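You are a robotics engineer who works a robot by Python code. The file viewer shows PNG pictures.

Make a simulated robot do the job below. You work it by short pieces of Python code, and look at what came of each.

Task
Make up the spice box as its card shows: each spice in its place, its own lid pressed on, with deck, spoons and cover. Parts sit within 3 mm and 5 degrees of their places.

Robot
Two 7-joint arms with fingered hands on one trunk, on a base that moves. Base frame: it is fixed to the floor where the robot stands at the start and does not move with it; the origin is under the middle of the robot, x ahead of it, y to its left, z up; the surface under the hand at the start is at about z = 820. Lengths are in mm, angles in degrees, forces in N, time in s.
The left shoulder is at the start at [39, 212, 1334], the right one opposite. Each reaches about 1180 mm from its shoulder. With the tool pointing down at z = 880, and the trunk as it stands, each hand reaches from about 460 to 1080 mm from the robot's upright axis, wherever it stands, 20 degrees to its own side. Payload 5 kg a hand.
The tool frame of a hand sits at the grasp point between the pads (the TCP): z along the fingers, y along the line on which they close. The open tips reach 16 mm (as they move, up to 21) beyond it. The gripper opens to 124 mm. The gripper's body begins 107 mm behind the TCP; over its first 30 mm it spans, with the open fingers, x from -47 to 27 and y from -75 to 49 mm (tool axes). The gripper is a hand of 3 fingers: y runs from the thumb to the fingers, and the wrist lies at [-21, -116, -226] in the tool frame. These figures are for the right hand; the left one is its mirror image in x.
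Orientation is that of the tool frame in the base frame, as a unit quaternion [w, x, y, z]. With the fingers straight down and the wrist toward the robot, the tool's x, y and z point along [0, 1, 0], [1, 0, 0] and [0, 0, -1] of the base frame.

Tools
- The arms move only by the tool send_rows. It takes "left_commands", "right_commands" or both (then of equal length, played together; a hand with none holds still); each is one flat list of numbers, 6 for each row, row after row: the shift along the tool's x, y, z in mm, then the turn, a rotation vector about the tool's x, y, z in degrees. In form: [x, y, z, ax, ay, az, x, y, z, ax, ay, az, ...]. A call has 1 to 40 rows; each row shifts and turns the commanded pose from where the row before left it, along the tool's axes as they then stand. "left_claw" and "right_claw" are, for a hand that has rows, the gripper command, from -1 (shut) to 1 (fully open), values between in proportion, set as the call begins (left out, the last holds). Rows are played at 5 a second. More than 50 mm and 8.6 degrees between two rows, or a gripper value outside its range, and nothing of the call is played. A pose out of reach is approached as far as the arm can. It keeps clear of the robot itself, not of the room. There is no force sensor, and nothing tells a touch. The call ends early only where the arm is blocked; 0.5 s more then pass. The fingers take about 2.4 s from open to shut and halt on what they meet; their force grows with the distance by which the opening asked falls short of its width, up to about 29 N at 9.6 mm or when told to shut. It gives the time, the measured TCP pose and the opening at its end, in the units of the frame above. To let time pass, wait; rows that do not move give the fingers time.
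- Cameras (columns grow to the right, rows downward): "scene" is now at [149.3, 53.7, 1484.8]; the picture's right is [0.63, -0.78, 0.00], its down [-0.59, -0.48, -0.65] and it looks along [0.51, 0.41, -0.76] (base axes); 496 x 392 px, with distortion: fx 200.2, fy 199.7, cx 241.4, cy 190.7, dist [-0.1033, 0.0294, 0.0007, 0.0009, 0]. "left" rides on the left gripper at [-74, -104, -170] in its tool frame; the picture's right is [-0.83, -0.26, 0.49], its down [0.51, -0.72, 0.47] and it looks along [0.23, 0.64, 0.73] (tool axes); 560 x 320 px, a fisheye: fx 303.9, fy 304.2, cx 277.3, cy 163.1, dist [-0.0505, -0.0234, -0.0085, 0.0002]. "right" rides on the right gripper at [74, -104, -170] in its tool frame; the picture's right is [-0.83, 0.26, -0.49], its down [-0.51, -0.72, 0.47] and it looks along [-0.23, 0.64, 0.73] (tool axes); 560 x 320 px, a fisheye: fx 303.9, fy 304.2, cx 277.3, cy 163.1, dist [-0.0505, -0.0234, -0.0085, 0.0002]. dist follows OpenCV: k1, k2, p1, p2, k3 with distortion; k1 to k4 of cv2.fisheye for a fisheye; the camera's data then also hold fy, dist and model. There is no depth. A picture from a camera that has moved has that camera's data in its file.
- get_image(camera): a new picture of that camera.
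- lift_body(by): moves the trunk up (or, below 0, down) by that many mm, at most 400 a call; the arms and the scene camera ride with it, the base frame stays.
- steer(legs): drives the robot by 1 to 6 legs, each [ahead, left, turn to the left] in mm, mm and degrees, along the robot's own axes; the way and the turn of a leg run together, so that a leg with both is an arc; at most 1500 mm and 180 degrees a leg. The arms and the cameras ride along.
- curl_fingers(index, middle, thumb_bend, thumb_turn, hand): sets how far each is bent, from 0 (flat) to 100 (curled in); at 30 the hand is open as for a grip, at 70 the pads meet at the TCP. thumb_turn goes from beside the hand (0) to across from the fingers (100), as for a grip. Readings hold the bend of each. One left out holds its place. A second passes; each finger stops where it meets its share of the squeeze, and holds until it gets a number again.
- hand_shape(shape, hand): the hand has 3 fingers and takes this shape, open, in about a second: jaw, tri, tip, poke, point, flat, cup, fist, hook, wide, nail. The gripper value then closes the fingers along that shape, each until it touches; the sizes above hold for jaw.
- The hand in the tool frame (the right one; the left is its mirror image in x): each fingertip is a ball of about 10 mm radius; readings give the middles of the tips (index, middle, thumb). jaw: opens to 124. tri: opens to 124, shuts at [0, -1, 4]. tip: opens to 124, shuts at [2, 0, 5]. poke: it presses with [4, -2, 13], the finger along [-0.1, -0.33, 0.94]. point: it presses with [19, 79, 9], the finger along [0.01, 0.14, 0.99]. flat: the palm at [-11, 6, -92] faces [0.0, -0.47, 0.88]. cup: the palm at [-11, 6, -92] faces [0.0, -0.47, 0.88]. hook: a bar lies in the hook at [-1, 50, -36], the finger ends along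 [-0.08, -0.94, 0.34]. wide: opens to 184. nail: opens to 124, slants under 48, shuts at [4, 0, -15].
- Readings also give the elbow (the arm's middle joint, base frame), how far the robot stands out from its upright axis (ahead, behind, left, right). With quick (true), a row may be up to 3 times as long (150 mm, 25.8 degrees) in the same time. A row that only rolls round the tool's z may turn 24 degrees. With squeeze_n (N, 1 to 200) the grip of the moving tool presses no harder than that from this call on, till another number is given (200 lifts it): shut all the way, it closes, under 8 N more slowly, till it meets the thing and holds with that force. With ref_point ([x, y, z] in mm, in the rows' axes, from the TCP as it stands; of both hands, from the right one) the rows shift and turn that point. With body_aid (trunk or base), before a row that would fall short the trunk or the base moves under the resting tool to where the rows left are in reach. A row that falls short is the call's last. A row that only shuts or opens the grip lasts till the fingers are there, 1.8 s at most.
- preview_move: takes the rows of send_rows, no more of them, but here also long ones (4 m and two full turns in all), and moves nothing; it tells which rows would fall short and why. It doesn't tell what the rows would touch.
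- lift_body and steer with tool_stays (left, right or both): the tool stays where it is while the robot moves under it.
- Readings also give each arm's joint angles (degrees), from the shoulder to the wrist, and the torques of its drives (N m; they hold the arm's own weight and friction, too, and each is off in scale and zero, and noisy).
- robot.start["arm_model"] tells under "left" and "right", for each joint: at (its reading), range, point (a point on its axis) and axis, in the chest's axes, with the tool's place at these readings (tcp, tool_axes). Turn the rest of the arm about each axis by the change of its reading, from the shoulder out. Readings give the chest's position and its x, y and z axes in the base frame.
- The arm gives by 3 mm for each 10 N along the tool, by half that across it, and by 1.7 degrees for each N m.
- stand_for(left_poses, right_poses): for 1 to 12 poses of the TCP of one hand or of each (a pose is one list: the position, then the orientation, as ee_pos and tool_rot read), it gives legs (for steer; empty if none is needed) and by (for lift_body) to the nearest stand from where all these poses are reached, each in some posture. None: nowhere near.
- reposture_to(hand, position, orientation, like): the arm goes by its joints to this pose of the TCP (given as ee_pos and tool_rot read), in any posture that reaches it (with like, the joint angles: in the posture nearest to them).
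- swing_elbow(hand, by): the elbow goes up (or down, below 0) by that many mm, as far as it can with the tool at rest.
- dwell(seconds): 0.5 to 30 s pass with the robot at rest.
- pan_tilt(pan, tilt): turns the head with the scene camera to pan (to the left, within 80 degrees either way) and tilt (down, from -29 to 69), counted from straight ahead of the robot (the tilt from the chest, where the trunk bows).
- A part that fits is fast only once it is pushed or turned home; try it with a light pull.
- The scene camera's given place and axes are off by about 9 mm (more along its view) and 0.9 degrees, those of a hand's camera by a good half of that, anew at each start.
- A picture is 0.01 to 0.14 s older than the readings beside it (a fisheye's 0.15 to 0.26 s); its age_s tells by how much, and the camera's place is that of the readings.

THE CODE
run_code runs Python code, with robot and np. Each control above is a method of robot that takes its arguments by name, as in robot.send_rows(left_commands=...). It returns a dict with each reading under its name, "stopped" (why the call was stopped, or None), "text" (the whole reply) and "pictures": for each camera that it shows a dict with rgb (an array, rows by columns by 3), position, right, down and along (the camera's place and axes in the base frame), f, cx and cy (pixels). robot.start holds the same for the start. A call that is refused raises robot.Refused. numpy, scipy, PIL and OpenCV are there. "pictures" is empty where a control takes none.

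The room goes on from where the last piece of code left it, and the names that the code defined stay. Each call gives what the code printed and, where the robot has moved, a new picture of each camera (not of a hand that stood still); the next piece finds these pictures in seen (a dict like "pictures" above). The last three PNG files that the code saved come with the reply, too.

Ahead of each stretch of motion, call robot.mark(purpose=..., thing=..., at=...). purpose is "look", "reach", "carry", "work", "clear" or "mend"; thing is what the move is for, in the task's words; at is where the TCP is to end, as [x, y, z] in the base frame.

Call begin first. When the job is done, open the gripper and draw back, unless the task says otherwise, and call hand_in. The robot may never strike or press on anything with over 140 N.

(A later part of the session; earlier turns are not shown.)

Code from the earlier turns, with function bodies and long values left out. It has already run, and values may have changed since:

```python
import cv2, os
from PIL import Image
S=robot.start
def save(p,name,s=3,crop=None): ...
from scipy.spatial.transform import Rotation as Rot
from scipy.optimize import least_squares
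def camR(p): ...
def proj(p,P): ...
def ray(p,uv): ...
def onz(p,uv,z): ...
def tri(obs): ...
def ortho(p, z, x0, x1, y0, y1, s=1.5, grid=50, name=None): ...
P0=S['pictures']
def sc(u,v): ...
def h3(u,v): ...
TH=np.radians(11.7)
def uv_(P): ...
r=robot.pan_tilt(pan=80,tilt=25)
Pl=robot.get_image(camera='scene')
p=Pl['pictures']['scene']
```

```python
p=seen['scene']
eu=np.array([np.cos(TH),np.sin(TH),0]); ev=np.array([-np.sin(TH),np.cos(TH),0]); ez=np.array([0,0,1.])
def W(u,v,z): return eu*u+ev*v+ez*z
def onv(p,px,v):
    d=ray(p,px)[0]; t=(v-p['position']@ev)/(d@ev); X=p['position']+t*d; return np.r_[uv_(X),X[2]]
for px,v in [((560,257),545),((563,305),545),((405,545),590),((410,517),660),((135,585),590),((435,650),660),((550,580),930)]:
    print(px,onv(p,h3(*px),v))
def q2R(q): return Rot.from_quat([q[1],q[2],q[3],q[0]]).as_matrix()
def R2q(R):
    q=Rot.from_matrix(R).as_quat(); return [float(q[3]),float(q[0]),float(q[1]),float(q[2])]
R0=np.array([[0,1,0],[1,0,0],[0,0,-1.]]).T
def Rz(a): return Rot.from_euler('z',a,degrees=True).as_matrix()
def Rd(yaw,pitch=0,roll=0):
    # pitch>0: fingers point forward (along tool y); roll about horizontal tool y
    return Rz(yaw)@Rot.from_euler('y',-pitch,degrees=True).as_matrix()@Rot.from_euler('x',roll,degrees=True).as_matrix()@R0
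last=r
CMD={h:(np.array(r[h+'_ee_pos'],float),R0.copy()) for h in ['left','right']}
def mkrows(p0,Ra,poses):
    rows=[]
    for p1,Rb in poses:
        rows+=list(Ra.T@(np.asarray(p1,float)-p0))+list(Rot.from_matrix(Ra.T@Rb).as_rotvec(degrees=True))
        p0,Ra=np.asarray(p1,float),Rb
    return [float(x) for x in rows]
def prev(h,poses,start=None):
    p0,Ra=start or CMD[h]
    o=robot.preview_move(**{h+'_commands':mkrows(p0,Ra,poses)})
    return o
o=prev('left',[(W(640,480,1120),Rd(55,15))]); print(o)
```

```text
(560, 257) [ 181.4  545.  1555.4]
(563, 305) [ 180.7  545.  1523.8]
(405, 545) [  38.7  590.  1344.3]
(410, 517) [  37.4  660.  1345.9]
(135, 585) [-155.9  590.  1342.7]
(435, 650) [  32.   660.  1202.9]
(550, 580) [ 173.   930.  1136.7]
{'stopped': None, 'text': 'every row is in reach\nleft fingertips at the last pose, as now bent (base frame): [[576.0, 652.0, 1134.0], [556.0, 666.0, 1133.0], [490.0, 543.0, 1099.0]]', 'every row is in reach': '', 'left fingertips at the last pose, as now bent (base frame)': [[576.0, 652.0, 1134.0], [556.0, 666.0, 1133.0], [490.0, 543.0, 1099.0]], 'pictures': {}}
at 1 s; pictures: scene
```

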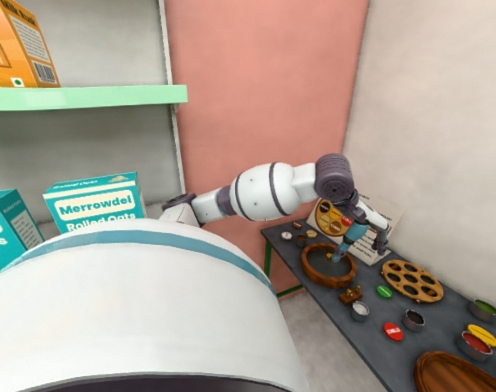

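```python
def onu(p,px,u):
    d=ray(p,px)[0]; t=(u-p['position']@eu)/(d@eu); X=p['position']+t*d; return np.r_[uv_(X),X[2]]
def onz2(p,px,z):
    X=onz(p,px,z); return np.r_[uv_(X),z]
s0,r0=P0['scene'],P0['right']
for u in (765,800,850):
    print(u,onu(s0,h3(1240,497),u),onu(s0,h3(1228,522),u),onu(s0,h3(1340,517),u),onu(r0,h3(1080,437),u),onu(r0,h3(1055,508),u),onu(s0,h3(1050,705),u),onu(r0,h3(568,746),u))
print(onu(s0,h3(1183,345),1120),onu(r0,h3(930,5),1120), onz2(r0,h3(930,5),1095),onz2(r0,h3(930,330),1095))
print(tri([(s0,h3(1072,556)),(r0,h3(668,378))]))
AM=S['arm_model']
def fk(h,q,rd):
    m=AM[h]; Rc=np.array(rd['chest axes']).T; pc=np.array(rd['chest position'])
    R=np.eye(3); t=np.zeros(3); pts=[]
    for a0,pt,ax,qi in zip(m['at'],m['point'],m['axis'],q):
        pt=np.array(pt); ax=np.array(ax)/np.linalg.norm(ax)
        pts.append(R@pt+t)
        Ri=Rot.from_rotvec(ax*np.radians(qi-a0)).as_matrix()
        t=R@(pt-Ri@pt)+t; R=R@Ri
    tcp=R@np.array(m['tcp'])+t; Rt=R@np.array(m['tool_axes']).T
    return np.array(pts)@Rc.T+pc, Rc@tcp+pc, Rc@Rt
for h in ['left','right']:
    a,b,c=fk(h,S[h+'_joint angles'],S); print(a,b,np.round(c,2)); print(np.c_[uv_(a),a[:,2]])
```

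```text
765 [ 765.  -241.8 1109.9] [ 765.  -248.8 1078. ] [ 765.  -324.8 1120. ] [ 765.  -254.2 1109.3] [ 765.  -273.5 1074.6] [ 765.  -228.4  672.3] [ 765.  -206.1  662.2]
800 [ 800.  -257.  1088.3] [ 800.  -264.4 1054.6] [ 800.  -344.8 1099. ] [ 800.  -285.1 1079. ] [ 800.  -308.1 1037.7] [ 800.  -242.8  625.6] [ 800.  -227.8  546.6]
850 [ 850.  -278.8 1057.4] [ 850.  -286.7 1021.2] [ 850.  -373.4 1069. ] [ 850.  -329.3 1035.8] [ 850.  -357.5  985. ] [ 850.  -263.4  558.7] [ 850.  -258.9  381.5]
[1120.  -204.  1095.7] [1120.  -216.6 1074.8] [1063.8 -203.6 1095. ] [ 795.4 -205.1 1095. ]
(array([1078.5,   12.7,  718.9]), [array([-0.7, -0.5]), array([1.3, 1.1])])
[[  39.1  128.4 1335.6]
 [  39.1  212.2 1335.6]
 [  22.9  347.  1288.8]
 [  19.2  668.3 1188.2]
 [ 147.   624.5 1243. ]
 [ 374.   469.7 1364.1]
 [ 407.2  469.7 1320.2]] [ 490.2  448.2 1138.8] [[-0.  1.  0.]
 [ 1.  0. -0.]
 [-0.  0. -1.]]
[[  64.3  117.8 1335.6]
 [  81.3  199.9 1335.6]
 [  92.7  335.1 1288.8]
 [ 154.3  650.5 1188.2]
 [ 270.6  581.7 1243. ]
 [ 461.5  384.  1364.1]
 [ 494.   377.3 1320.2]]
[[  39.1 -127.5 1335.6]
 [  39.1 -211.2 1335.6]
 [ 141.8 -275.9 1259.2]
 [ 405.9 -403.7 1093.6]
 [ 483.2 -298.8 1158.9]
 [ 576.6  -65.5 1323.4]
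 [ 609.7  -65.5 1279.5]] [ 692.5  -44.2 1098. ] [[ 0.  1.  0.]
 [ 1. -0.  0.]
 [ 0.  0. -1.]]
[[  12.4 -132.8 1335.6]
 [  -4.6 -214.7 1335.6]
 [  83.  -298.9 1259.2]
 [ 315.6 -477.6 1093.6]
 [ 412.6 -390.6 1158.9]
 [ 551.4 -181.1 1323.4]
 [ 583.7 -187.8 1279.5]]
at 1 s; pictures: none, as the robot has not moved
```

```python
robot.mark(purpose="reach",thing="the spice box table",at=[635,590,1137])
a=W(0,85,0); b=W(175,25,0)
r=robot.steer(legs=[[float(a[0]),float(a[1]),0],[float(b[0]),float(b[1]),0]])
print(r['text'])
r=robot.pan_tilt(pan=28,tilt=38)
last=r
```

```text
time_s: 4.6
left_ee_pos: [637.8, 590.0, 1137.6]
left_tool_rot: [0.001, 0.708, 0.706, 0.0]
left_gripper_width: 123.5
left_shape: jaw
left_bend: [30.0, 30.0, 30.0, 97.0]
left_fingertips: [[-9.1, 71.1, 4.0], [15.9, 70.4, 5.0], [0.2, -73.2, 1.6]]
left_joint angles: [-2.6, 69.9, 35.2, 134.5, 66.2, -82.3, 31.4]
left_joint torques: [9.59, 19.26, 15.6, 0.07, -0.46, 1.67, 0.23]
left_elbow: [165.9, 813.3, 1185.4]
right_ee_pos: [838.7, 98.1, 1097.1]
right_tool_rot: [0.0, 0.707, 0.707, 0.0]
right_gripper_width: 123.6
right_shape: jaw
right_bend: [30.0, 30.0, 30.0, 97.0]
right_fingertips: [[8.8, 71.2, 4.4], [-16.6, 71.9, 5.2], [0.0, -71.7, 2.3]]
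right_joint angles: [69.8, 26.8, -46.5, 114.8, 31.3, -104.5, 53.4]
right_joint torques: [41.33, 2.27, 11.06, 9.12, -0.67, 0.86, -0.2]
right_elbow: [551.4, -264.0, 1091.4]
trunk travel left (down, up): [-519.0, 45.0]
robot x, y, heading: [146.0, 143.7, -0.1]
stands out: [787.0, 260.0, 759.0, 495.0]
chest position: [166.1, 143.5, 1339.1]
chest axes: [[0.9593, -0.0014, -0.2825], [0.0015, 1.0, 0.0001], [0.2825, -0.0005, 0.9593]]
head pan, tilt: [80.0, 25.0]
at 6 s; pictures: scene, right, left
```

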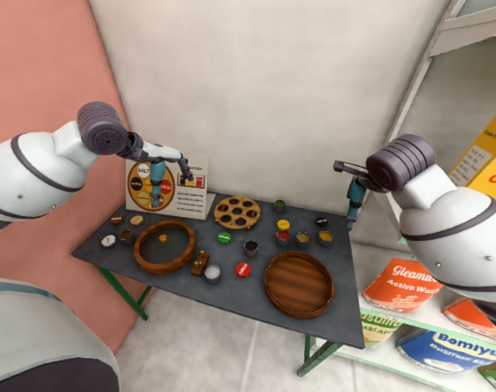

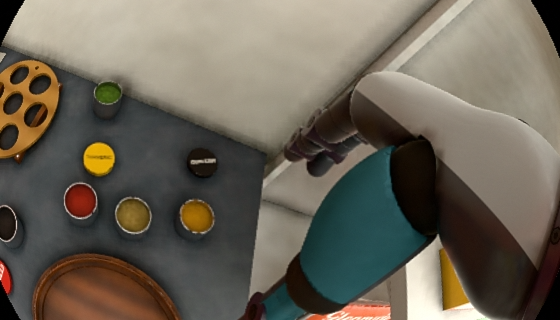

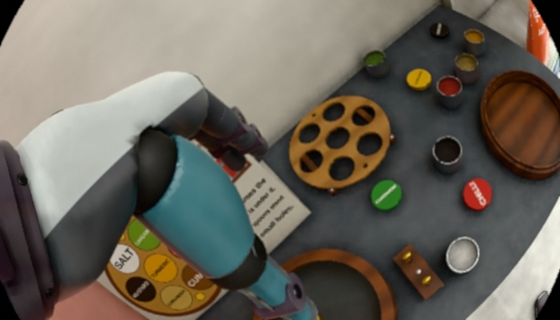

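```python
P1=dict(seen)
save(P1['scene'],'a.png',5,(60,130,380,350))
save(P1['left'],'b.png',4,(80,80,500,320))
save(P1['right'],'c.png',4,(0,40,280,320))
```

```text
at 6 s; pictures: a.png, b.png, c.png
```

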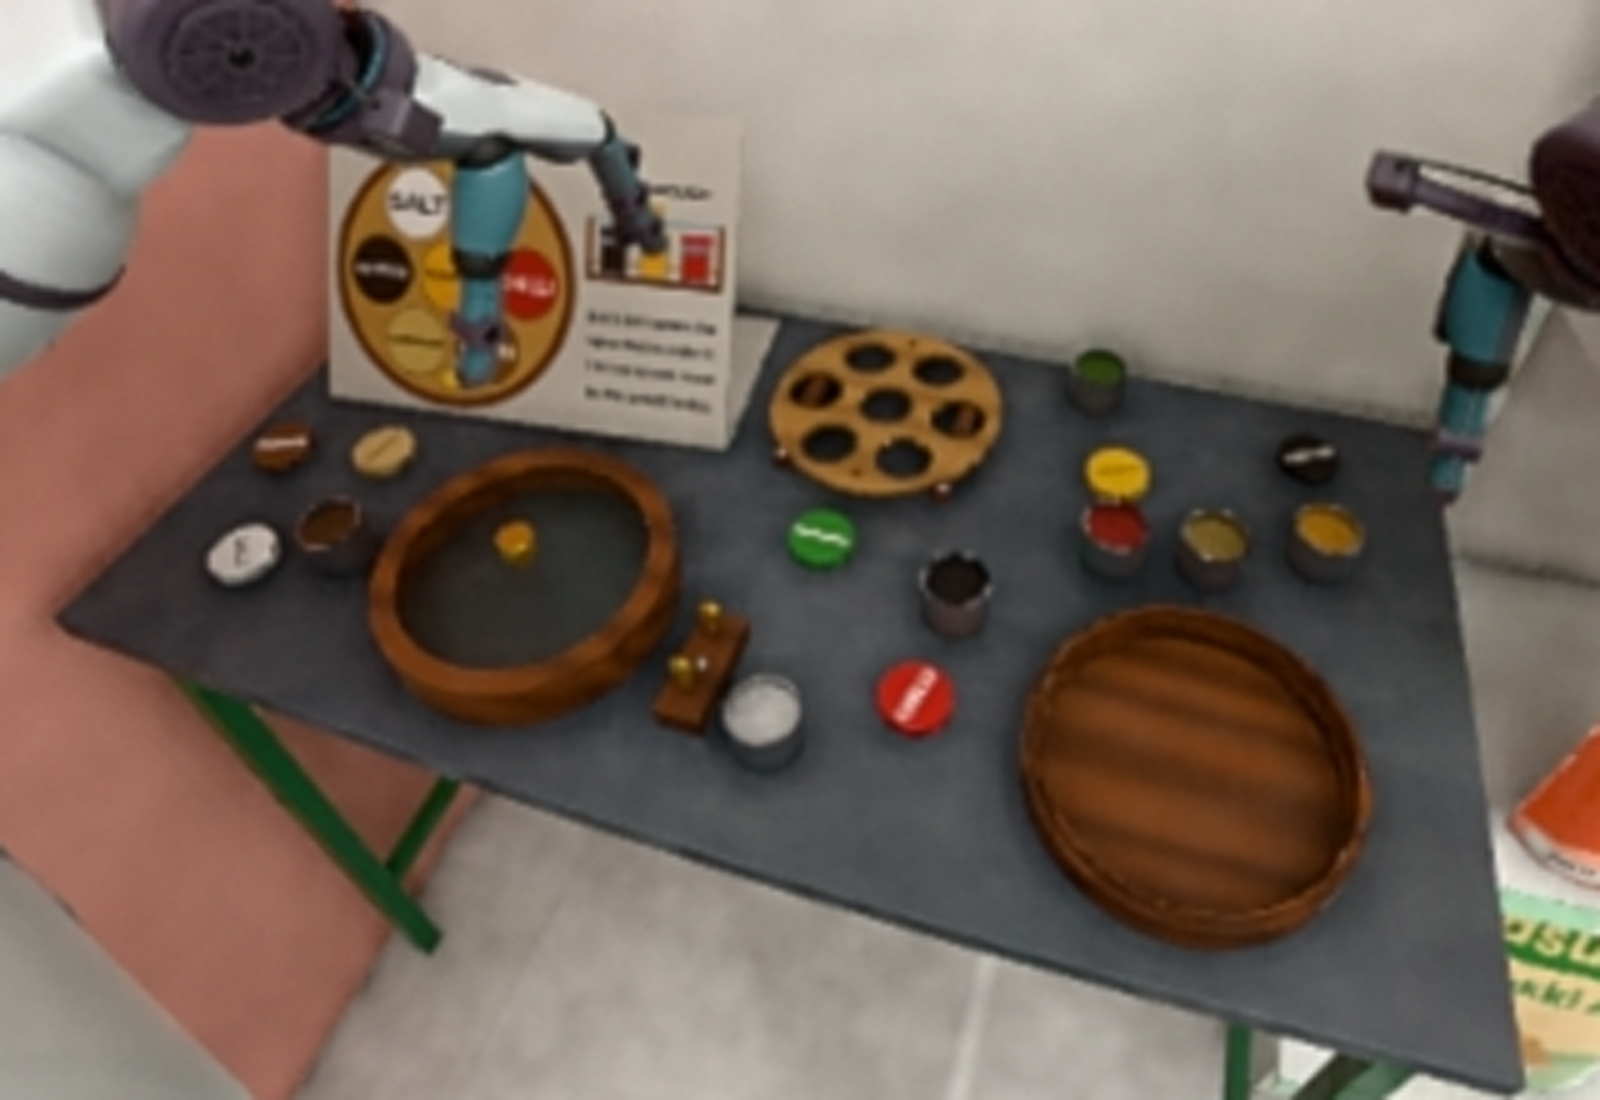

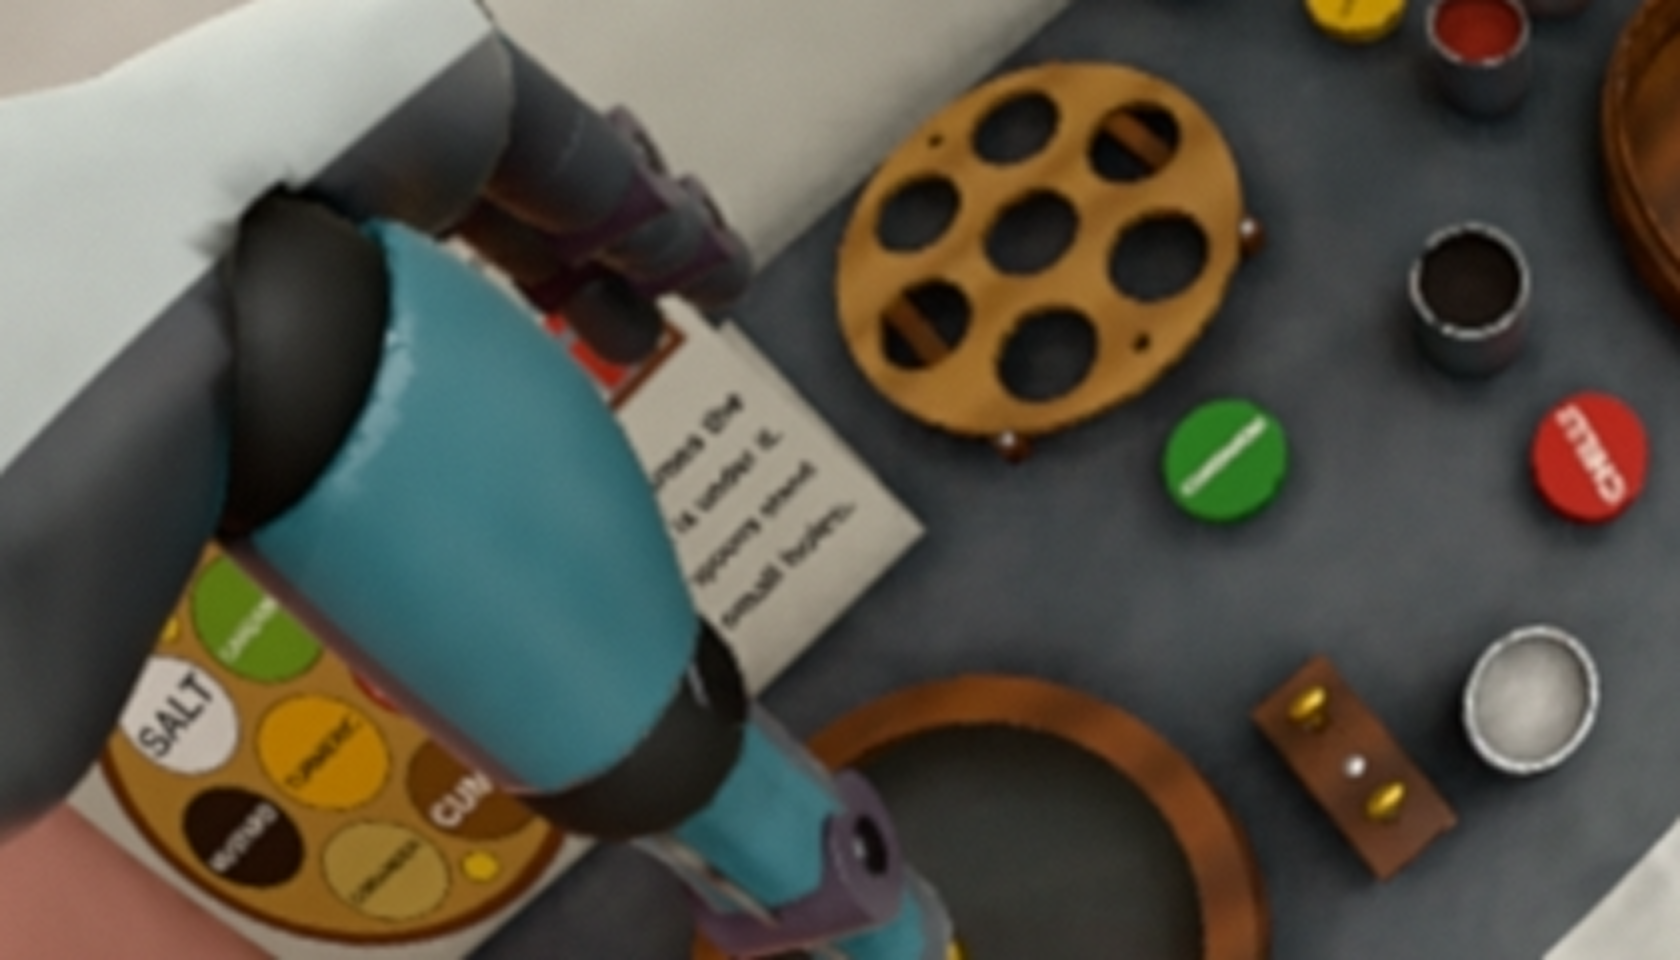

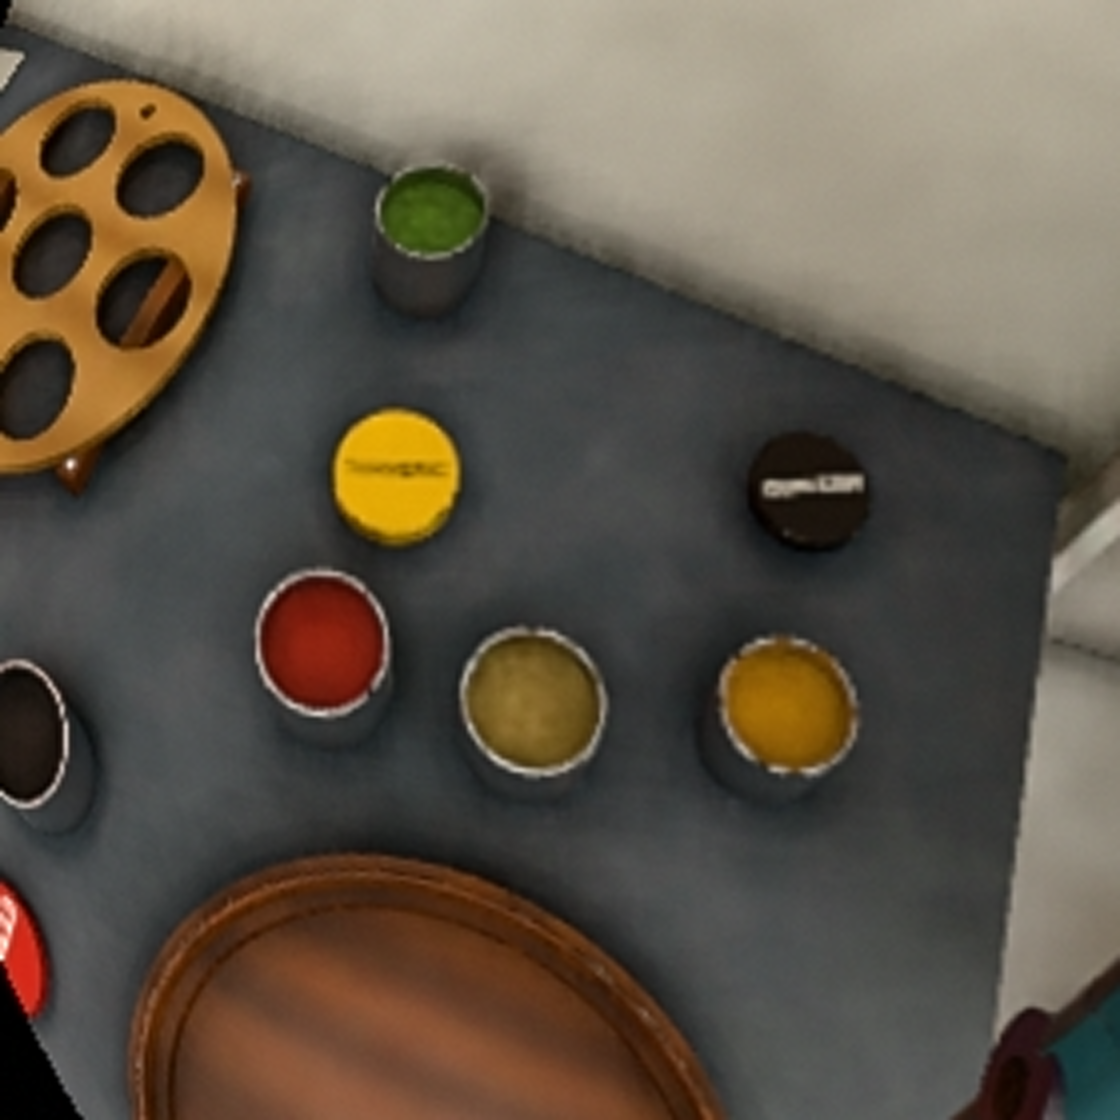

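```python
def cr(x0,y0,s): return lambda u,v:(x0+(u+.5)/s-.5,y0+(v+.5)/s-.5)
f1=cr(60,130,5); fl=cr(80,80,4)
BL=tri([(P0['scene'],sc(340,368)),(P1['scene'],f1(330,398)),(P0['left'],h3(407,880))]);print(BL)
BR=tri([(P0['scene'],sc(733,450)),(P1['scene'],f1(728,448)),(P1['left'],fl(925,528))]);print(BR)
BLp,BRp=BL[0],BR[0]
TR=tri([(P0['scene'],sc(785,95)),(P1['scene'],f1(742,118))]);print(TR)
# camera mount from the pictures
def mount(p,pos,R): return R.T@(p['position']-pos), camR(p)@R
def pose(rd,h): return np.array(rd[h+'_ee_pos'],float), q2R(rd[h+'_tool_rot'])
MNT={h:mount(P1[h],*pose(last,h)) for h in ['left','right']}
print(MNT['left'][0],np.round(MNT['left'][1],4).tolist()); print(MNT['right'][0],np.round(MNT['right'][1],4).tolist())
def vcam(h,pos,R):
    p=dict(P1[h]); p['position']=pos+R@MNT[h][0]; C=MNT[h][1]@R.T; p['right'],p['down'],p['along']=C; return p
def ik(h,pos,R,q0,rd,elz=None,w=0.05):
    lo,hi=np.array(AM[h]['range']).T
    def f(q):
        a,b,c=fk(h,q,rd)
        e=np.r_[b-pos,200*Rot.from_matrix(c.T@R).as_rotvec(),w*(q-q0)]
        if elz is not None: e=np.r_[e,0.3*(a[3,2]-elz)]
        return e
    s=least_squares(f,np.clip(q0,lo+.1,hi-.1),bounds=(lo,hi)); a,b,c=fk(h,s.x,rd)
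    return s.x,a,np.linalg.norm(b-pos)
TRp=TR[0]; TLp=BLp+(TRp-BRp)
for pos,yaw,pit in [((640,680,1130),70,10),((620,660,1100),75,20),((640,650,1150),80,20),((620,680,1150),80,25)]:
    pos=np.array(pos,float); R=Rd(yaw,pit); c=vcam('left',pos,R)
    q,a,e=ik('left',pos,R,np.array(last['left_joint angles']),last)
    print(pos,yaw,pit,proj(c,np.array([BLp,BRp,TRp,TLp])).round().tolist(),'q',q,'elbow',uv_(a[3]),a[3,2].round(),e.round(1))
```

```text
(array([ 661. , 1018.8,  844.5]), [array([1.1, 0.5]), array([ 0.4, -0.1]), array([-1.9,  1.8])])
(array([800. , 637.5, 840.8]), [array([0.7, 0.1]), array([-0.5, -0.5]), array([0.5, 1.5])])
(array([ 939.7,  691.1, 1096.1]), [array([ 0.6, -0.1]), array([-0.7,  0.1])])
[ -73.6 -103.2 -170.4] [[-0.8293, -0.2605, 0.4943], [0.5069, -0.7228, 0.4697], [0.2349, 0.6401, 0.7314]]
[  71.5 -102.  -171.4] [[-0.8308, 0.2601, -0.492], [-0.5055, -0.7224, 0.4718], [-0.2327, 0.6407, 0.7317]]
[ 640.  680. 1130.] 70 10 [[283.0, 188.0], [471.0, 245.0], [477.0, 31.0], [253.0, 50.0]] q [ -13.7   92.4   28.7  134.3   46.9 -106.5  109.8] elbow [396.5 768.4] 1351.0 0.1
[ 620.  660. 1100.] 75 20 [[308.0, 191.0], [490.0, 250.0], [487.0, 18.0], [287.0, 51.0]] q [ -29.9  100.8   33.   138.8   41.2 -113.5  127.8] elbow [446.8 746.8] 1388.0 0.1
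[ 640.  650. 1150.] 80 20 [[322.0, 201.0], [482.0, 277.0], [503.0, 63.0], [307.0, 66.0]] q [ -23.6  108.7   32.2  135.4   53.7 -115.   132.8] elbow [476.4 720.8] 1447.0 0.1
[ 620.  680. 1150.] 80 25 [[343.0, 219.0], [507.0, 292.0], [529.0, 68.0], [330.0, 78.0]] q [ -13.6  108.4   18.5  137.6   48.1 -115.   133. ] elbow [454.4 728.9] 1458.0 0.1
at 6 s; pictures: none, as the robot has not moved
```

```python
from scipy.spatial.transform import Slerp
CMD={h:(np.array(last[h+'_ee_pos'],float),Rd(0)) for h in ['left','right']}
def path(p0,Ra,wps,step=35,astep=7,ease=True):
    # straight segments through waypoints [(pos,R,step?)], returns per-row poses
    out=[]
    for w in wps:
        p1,Rb=np.asarray(w[0],float),w[1]; st=w[2] if len(w)>2 else step
        d=np.linalg.norm(p1-p0); a=np.degrees(np.linalg.norm(Rot.from_matrix(Ra.T@Rb).as_rotvec()))
        n=max(1,int(np.ceil(max(d/st,a/astep)-1e-6)))
        sl=Slerp([0,1],Rot.from_matrix([Ra,Rb]))
        for i in range(1,n+1): out.append((p0+(p1-p0)*i/n,sl(i/n).as_matrix()))
        p0,Ra=p1,Rb
    return out
LOG=[]
def brief(r,h):
    p,R=pose(r,h); pc,Rc=CMD[h]
    el=np.array(r[h+'_elbow'])
    print(h,'t',r['time_s'],'stop',r['stopped'],'pos',p,'err',p-pc,'rot',Rot.from_matrix(R@Rc.T).as_rotvec(degrees=True),'w',r[h+'_gripper_width'],'elbow uvz',np.r_[uv_(el),el[2]].round())
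    print('   q',r[h+'_joint angles'],'tips',r[h+'_fingertips'],'bend',r[h+'_bend'],'base',r['robot x, y, heading'],'chest',r['chest position'])
def send(d,claw=None,quiet=False,**kw):
    # d: {hand: list of per-row poses}
    global last
    n=max(len(v) for v in d.values()); args={}
    for h,v in d.items():
        v=list(v)+[v[-1]]*(n-len(v)); d[h]=v
        args[h+'_commands']=mkrows(*CMD[h],v)
        if claw and h in claw: args[h+'_claw']=float(claw[h])
    r=robot.send_rows(**args,**kw); last=r
    for h,v in d.items():
        CMD[h]=(np.array(v[-1][0],float),v[-1][1])
        if not quiet or r['stopped']: brief(r,h)
    if r['stopped']: print(r['text'])
    LOG.append(r)
    return r
def go(h,wps,claw=None,step=35,astep=7,**kw):
    return send({h:path(*CMD[h],wps,step,astep)},claw=None if claw is None else {h:claw},**kw)
pos=np.array([655,690,1110.]); R=Rd(60,8)
c=vcam('left',pos,R); print(proj(c,np.array([BLp,BRp,TRp,TLp])).round().tolist())
print(prev('left',[(pos,R)])['text'])
robot.mark(purpose="look",thing="the card",at=pos.tolist())
r=go('left',[(pos,R)])
print(r['text']); print(r['pictures'].keys())
```

```text
[[253.0, 205.0], [457.0, 233.0], [438.0, 14.0], [208.0, 65.0]]
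every row is in reach
left fingertips at the last pose, as now bent (base frame): [[697.0, 747.0, 1116.0], [676.0, 760.0, 1115.0], [618.0, 629.0, 1098.0]]
left t 8.7 stop None pos [ 654.4  689.7 1110.3] err [-0.6 -0.3  0.3] rot [ 0.1  0.2 -0.1] w 123.5 elbow uvz [ 371.  769. 1269.]
   q [2.7, 81.8, 15.5, 132.5, 39.9, -102.0, 92.5] tips [[-9.1, 71.1, 4.0], [15.9, 70.4, 5.0], [0.2, -73.2, 1.6]] bend [30.0, 30.0, 30.0, 97.0] base [146.0, 143.7, -0.1] chest [165.5, 143.4, 1339.8]
time_s: 8.7
left_ee_pos: [654.4, 689.7, 1110.3]
left_tool_rot: [0.016, 0.259, 0.963, 0.068]
left_gripper_width: 123.5
left_shape: jaw
left_bend: [30.0, 30.0, 30.0, 97.0]
left_fingertips: [[-9.1, 71.1, 4.0], [15.9, 70.4, 5.0], [0.2, -73.2, 1.6]]
left_joint angles: [2.7, 81.8, 15.5, 132.5, 39.9, -102.0, 92.5]
left_joint torques: [11.62, 18.66, 16.31, -0.66, -1.34, 0.02, 0.17]
left_elbow: [207.7, 828.4, 1269.4]
right_ee_pos: [838.2, 98.6, 1096.7]
right_tool_rot: [0.0, 0.707, 0.707, 0.0]
right_gripper_width: 123.6
right_shape: jaw
right_bend: [30.0, 30.0, 30.0, 97.0]
right_fingertips: [[8.8, 71.2, 4.4], [-16.6, 71.9, 5.2], [0.0, -71.7, 2.3]]
right_joint angles: [69.7, 26.8, -46.5, 114.8, 31.2, -104.4, 53.4]
right_joint torques: [40.68, 1.82, 12.16, 9.39, -0.87, 0.71, -0.29]
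right_elbow: [554.0, -260.1, 1091.1]
left joints allow a turn about the tool's z of: [260.0, -70.0]
trunk travel left (down, up): [-519.0, 45.0]
robot x, y, heading: [146.0, 143.7, -0.1]
stands out: [787.0, 260.0, 775.0, 495.0]
chest position: [165.5, 143.4, 1339.8]
chest axes: [[0.9595, -0.0015, -0.2816], [0.0015, 1.0, -0.0002], [0.2816, -0.0002, 0.9595]]
head pan, tilt: [28.1, 38.0]
dict_keys([])
at 9 s; pictures: scene, left
```

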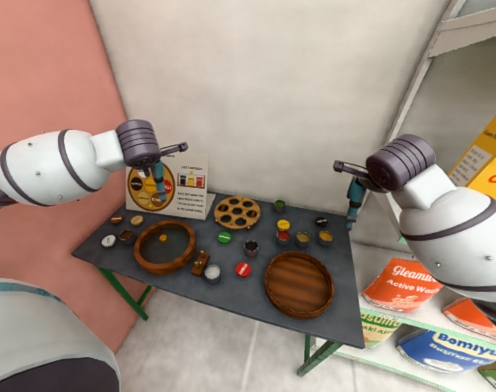

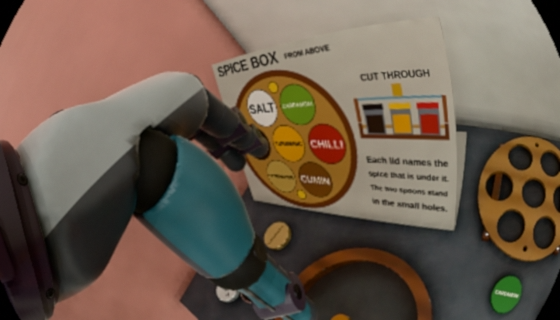

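```python
P2=dict(seen)
p=P2['left']
def planeview(p,O,ex,ey,w,h,s):
    a,b=np.meshgrid(np.arange(0,w,1/s),np.arange(0,h,1/s))
    uv=proj(p,O+a[...,None]*ex+b[...,None]*ey).astype(np.float32)
    return cv2.remap(p['rgb'],uv[...,0],uv[...,1],cv2.INTER_LANCZOS4)
ex=(BRp-BLp); wd=np.linalg.norm(ex); ex/=wd; ey=BRp-TRp; ey-=ex*(ey@ex); ht=np.linalg.norm(ey); ey/=ht
print(wd,ht,np.degrees(np.arctan2(ex[0],-ex[1])))
im=planeview(p,BLp-ey*(ht+15)-ex*20,ex,ey,wd+40,ht+30,3.5); Image.fromarray(im).save('a.png')
save(p,'b.png',12,(345,60,460,150))
save(p,'c.png',4,(200,120,560,320))
```

```text
405.95619502856033 295.83766086898385 20.031099623298967
at 9 s; pictures: a.png, b.png, c.png
```

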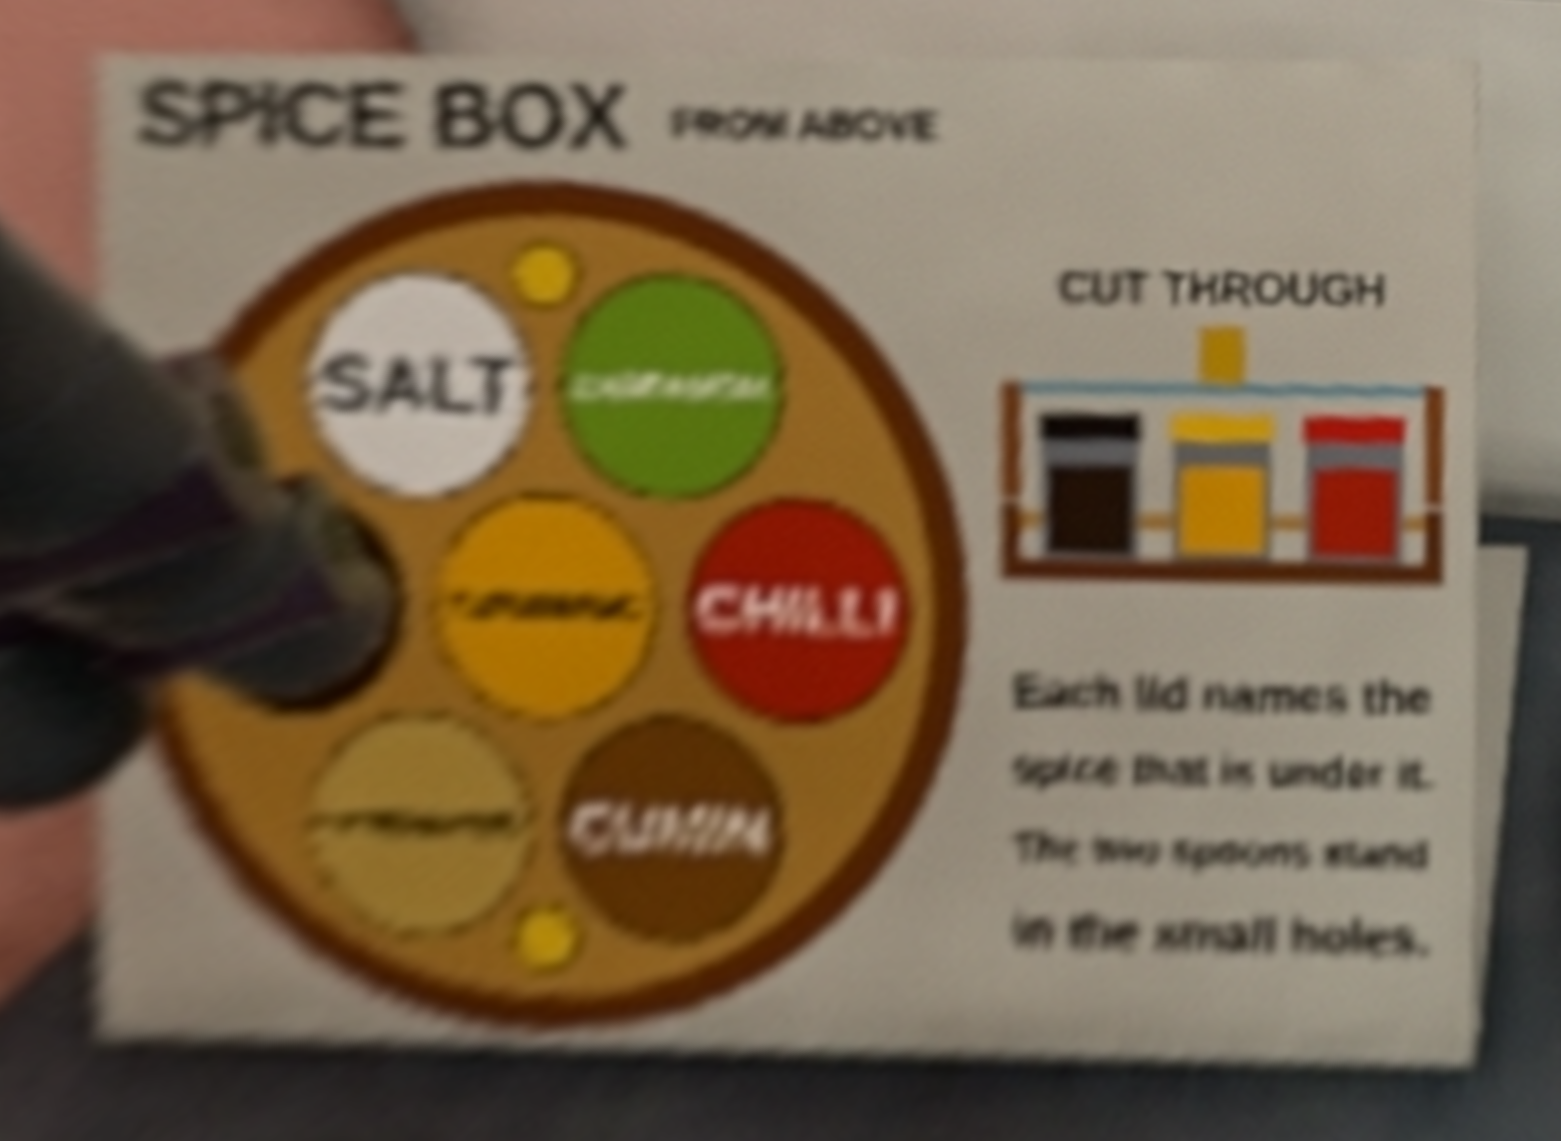

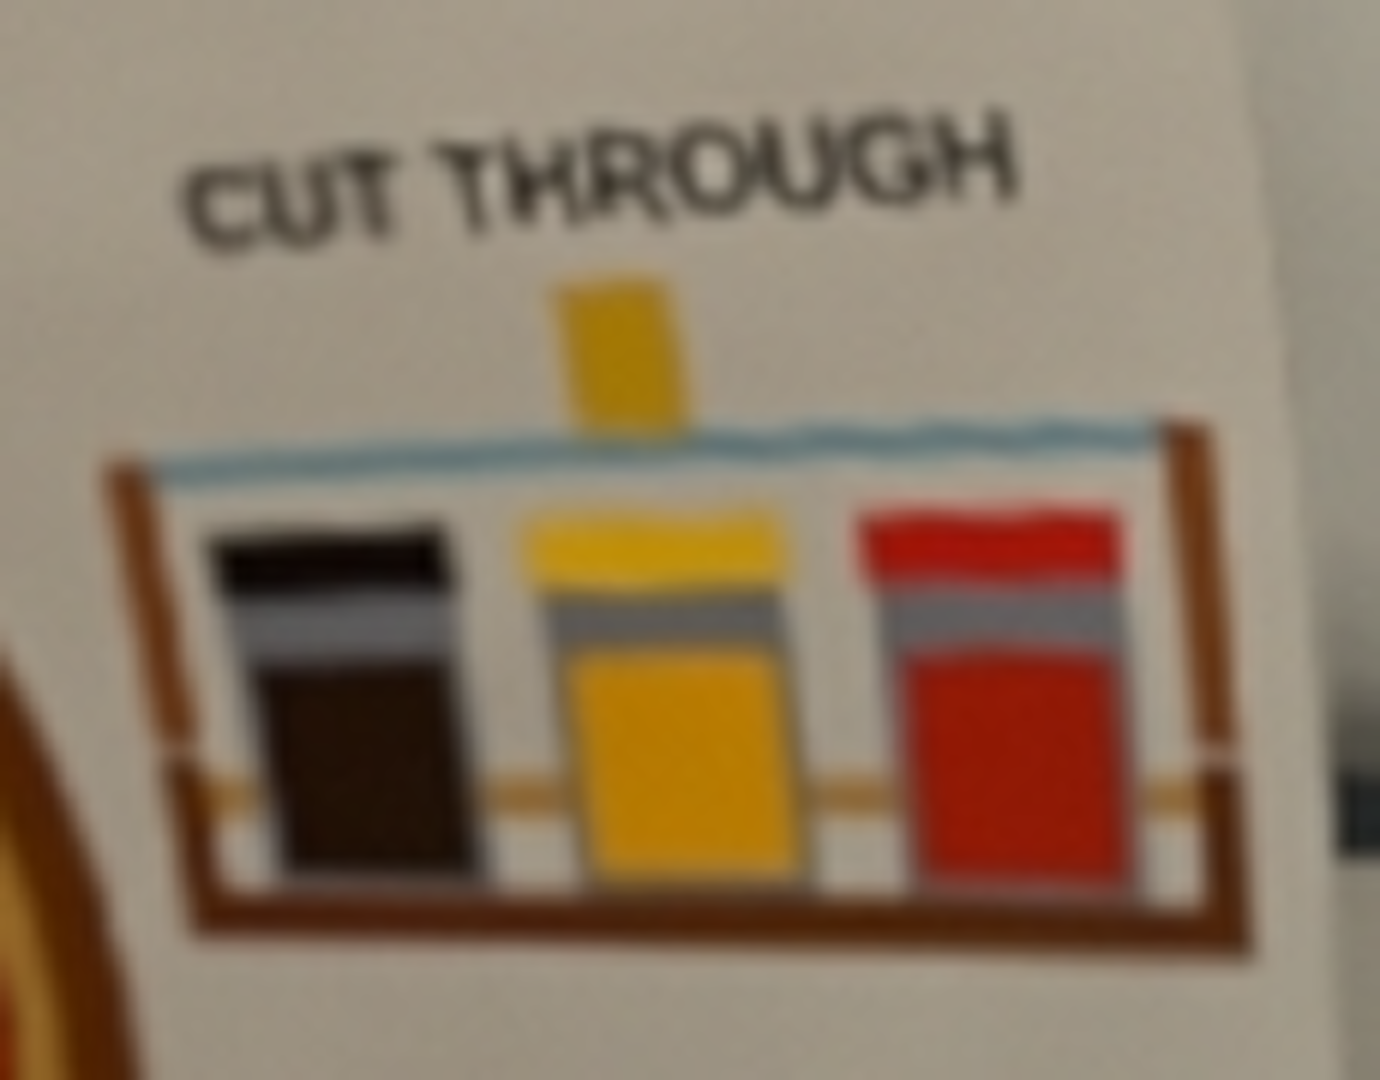

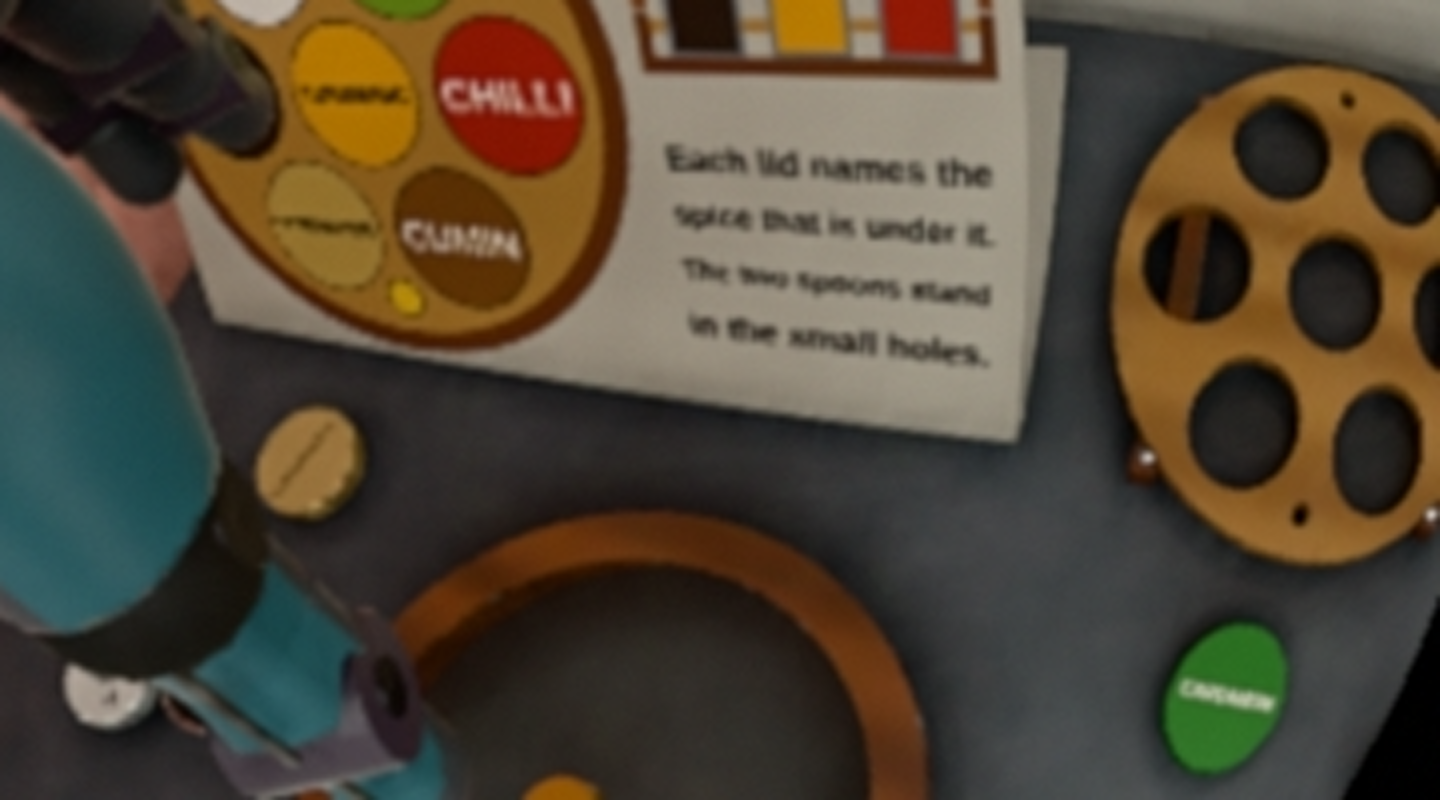

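```python
PICS={}
def addpic(name,p,cam,stand=1):
    q=dict(p); q['cam']=cam; q['stand']=stand; q['name']=name; PICS[name]=q; return q
for c in ['scene','left','right']:
    addpic('0'+c[0],P0[c],c,0); addpic('1'+c[0],P1[c],c,1)
addpic('2l',P2['left'],'left'); addpic('2s',P2['scene'],'scene')
fr=cr(0,40,4); f2=cr(200,120,4)
PT={'0s':(sc,dict(Lmus=(1350,535),Ltur=(1138,518),Lchi=(890,680),Lcar=(818,536),Lcor=(392,416),Lcum=(293,406),Lsal=(253,493),hC=(905,428),hFL=(896,384),hFR=(967,402),hR=(981,450),hNR=(916,478),hNL=(840,456),hL=(833,407),Ctur=(1347,591),Ccor=(1226,579),Cchi=(1120,555),Ccar=(1138,416),Cmus=(947,579),Csal=(739,657),Ccum=(342,468),tFR=(1500,540),tNL=(88,538),cBR=(733,450),cBL=(340,368))),
'0l':(h3,dict(Lmus=(1100,86),Ltur=(1008,225),Lchi=(1110,519),Lcar=(875,521),Lcor=(482,877),hFR=(788,321),hR=(853,327),hNR=(852,398),Ctur=(1181,96),Ccor=(1136,171),Cchi=(1069,239),Ccar=(899,180),Cmus=(1025,403),Csal=(1027,672),tFR=(1130,15),tNR=(1603,270),cBL=(407,880))),
'0r':(h3,dict(Lmus=(524,217),Ltur=(275,194),Ctur=(487,305),Ccor=(331,288),Cchi=(215,256),Ccar=(316,65),hC=(90,100),hFL=(113,48),hFR=(160,60),hR=(142,115),hNR=(70,162),hNL=(25,145),hL=(47,87),tFR=(697,232))),
'1s':(f1,dict(Lmus=(1309,454),Ltur=(1118,470),Lchi=(916,695),Lcar=(822,535),Lcor=(383,449),Lcum=(282,442),Lsal=(243,552),hC=(885,404),hFL=(870,357),hFR=(938,369),hR=(958,418),hNR=(903,457),hNL=(830,442),hL=(816,390),Ctur=(1328,529),Ccor=(1215,535),Cchi=(1115,523),Ccar=(1098,368),Cmus=(956,577),Csal=(762,708),Ccum=(330,522),tNL=(55,622),tNR=(1523,1088),cBR=(728,448),cBL=(330,398))),
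'1l':(fl,dict(Lcar=(1227,457),Lchi=(1591,455),hC=(1031,231),hFL=(918,213),hFR=(1015,127),hR=(1135,142),hNR=(1159,255),hNL=(1048,353),hL=(926,323),Cmus=(1469,280),Csal=(1531,700),sF=(935,140),sN=(1142,342),cBR=(925,528))),
'1r':(fr,dict(Ltur=(396,470),Lmus=(810,484),Ctur=(788,705),Ccor=(533,702),Cchi=(322,642),Ccar=(432,210),hC=(52,252),hFL=(78,138),hFR=(160,178),hR=(144,299),sF=(148,111),tFR=(1068,456))),
'2l':(f2,dict(Lcor=(307,457),Lcar=(1228,695),hC=(1336,294),hFL=(1281,149),hFR=(1404,176),hL=(1197,264),hNL=(1244,423),hNR=(1377,451),sF=(1347,99),sN=(1300,514),cBR=(1018,442),cBL=(217,320)))}
OBS=[(n,k,np.array(f(*uv))) for n,(f,d) in PT.items() for k,uv in d.items()]
def corr(p,d6,e6=None,b3=None):
    q=dict(p); C=camR(p); 
    U,_,Vt=np.linalg.svd(C); C=U@Vt
    pos=p['position']+C.T@d6[:3]; C=Rot.from_rotvec(d6[3:],degrees=True).as_matrix().T@C
    if e6 is not None:
        pos=pos+e6[:3]; C=C@Rot.from_rotvec(e6[3:],degrees=True).as_matrix().T
    if b3 is not None:
        Rb=Rz(b3[2]); pos=Rb@pos+[b3[0],b3[1],0]; C=C@Rb.T
    q['position']=pos; q['right'],q['down'],q['along']=C; return q
names=sorted({k for _,k,_ in OBS}); pn=list(PT)
X0=np.array([tri([(PICS[n],uv) for n,kk,uv in OBS if kk==k])[0] for k in names])
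cams=['scene','left','right']
def unpack(x):
    return x[:18].reshape(3,6),x[18:21],x[21:21+6*len(pn)].reshape(-1,6),x[21+6*len(pn):].reshape(-1,3)
def res(x):
    D,B,E,X=unpack(x); out=[]
    for i,n in enumerate(pn):
        p=PICS[n]; q=corr(p,D[cams.index(p['cam'])],E[i],B if p['stand']==0 else None)
        ob=[(names.index(k),uv) for nn,k,uv in OBS if nn==n]
        out.append(((proj(q,X[[j for j,_ in ob]])-np.array([uv for _,uv in ob]))/0.4).ravel())
    out+= [D[0]/[5,5,7,.6,.6,.6],D[1]/[3,3,4,.35,.35,.35],D[2]/[3,3,4,.35,.35,.35],B/[2,2,.2],(E/[.5,.5,.5,.1,.1,.1]).ravel()]
    for g in 'LChst':
        z=X[[j for j,k in enumerate(names) if k[0]==g],2]; out.append((z-z.mean())/0.3)
    return np.concatenate(out)
s=least_squares(res,np.r_[np.zeros(21+6*len(pn)),X0.ravel()],loss='soft_l1')
D,B,E,X=unpack(s.x); print(np.round(D,2).tolist(),B,np.sqrt(np.mean(s.fun**2)))
PX=dict(zip(names,X))
for k in names: print(k,PX[k],uv_(PX[k]))
```

```text
[[5.31, 1.27, 3.09, -0.2, -0.12, 0.43], [-0.58, 1.55, -8.98, -0.03, 0.23, 0.58], [-1.03, -1.39, 7.84, -0.03, 0.2, 0.0]] [ 0.5 -0.2 -0. ] 0.561288078510686
Ccar [1026.1  360.4  869.1] [1077.9  144.8]
Cchi [850.2 284.4 869.2] [890.2 106.1]
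Ccor [875.3 209.  869.2] [899.5  27.1]
Ccum [548.6 854.2 869.1] [710.4 725.2]
Cmus [745.3 374.8 869.1] [805.8 215.9]
Csal [585.2 446.  869.2] [663.5 318. ]
Ctur [923.6 129.4 869.1] [930.7 -60.6]
Lcar [753.4 502.  837.8] [839.5 338.7]
Lchi [659.9 365.8 837.8] [720.4 224.3]
Lcor [643.9 919.5 837.8] [817.  769.8]
Lcum [ 600.8 1014.2  837.8] [794.  871.3]
Lmus [1032.   158.7  837.8] [1042.7  -53.9]
Lsal [499.3 929.2 837.8] [677.4 808.6]
Ltur [935.1 308.1 837.8] [978.1 112.1]
cBL [ 671.1 1033.7  835.6] [866.8 876.1]
cBR [803.5 638.3 830.8] [916.2 462.1]
hC [908.6 526.7 845.7] [996.5 331.5]
hFL [961.4 573.4 845.7] [1057.7  366.6]
hFR [975.  504.4 845.7] [1057.1  296.2]
hL [894.8 595.4 845.8] [996.9 401.6]
hNL [842.3 548.7 845.7] [936.1 366.5]
hNR [856.4 480.3 845.6] [936.  296.6]
hR [923.1 457.6 845.7] [996.7 260.9]
sF [997.9 545.5 847.4] [1087.8  331.8]
sN [820.1 508.2 847.4] [906.1 331.4]
tFR [1136.3   55.2  820. ] [1123.9 -176.4]
tNL [ 377.3 1026.3  820. ] [577.5 928.4]
tNR [603.5 -56.6 820. ] [ 579.5 -177.9]
at 9 s; pictures: none, as the robot has not moved
```

```python
CAL=dict(zip(cams,D)); B0=B
def cal(p,cam=None):
    if isinstance(p,str): p=PICS[p]
    return corr(p,CAL[cam or p['cam']],p.get('e6'),B0 if p.get('stand',1)==0 else None)
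def ov(p,c,z,half=140,s=3,grid=0,circles=()):
    # top view in table axes about c (base xy)
    O=np.array([c[0],c[1],z])+eu*half+ev*half
    im=planeview(p,O,-ev,-eu,2*half,2*half,s).copy()
    for cc,r in circles:
        d=np.array([cc[0]-c[0],cc[1]-c[1],0]); ce=((half-d@ev)*s,(half-d@eu)*s)
        cv2.circle(im,(int(ce[0]*16),int(ce[1]*16)),int(r*s*16),(0,255,255),1,cv2.LINE_AA,4)
    return im
def gam(im,g=0.7): return (255*(im/255.)**g).astype(np.uint8)
def mosaic(ims,name,cols=None):
    cols=cols or len(ims); ims=list(ims)
    while len(ims)%cols: ims.append(np.zeros_like(ims[0]))
    Image.fromarray(np.vstack([np.hstack(ims[i:i+cols]) for i in range(0,len(ims),cols)])).save(name)
mosaic([gam(ov(cal(n),(700,170),855,145,2.6)) for n in ['0r','0l','1s','1l']],'a.png',2)
mosaic([gam(ov(cal(n),PX['hC'],845.7,135,2.8,circles=[(PX[k],24) for k in names if k[0]=='h']+[(PX['hC'],106)])) for n in ['0r','1l','2l','1r']],'b.png',2)
save(gam(P0['right']['rgb']),'c.png',7,(0,115,150,290))
```

```text
at 9 s; pictures: a.png, b.png, c.png
```

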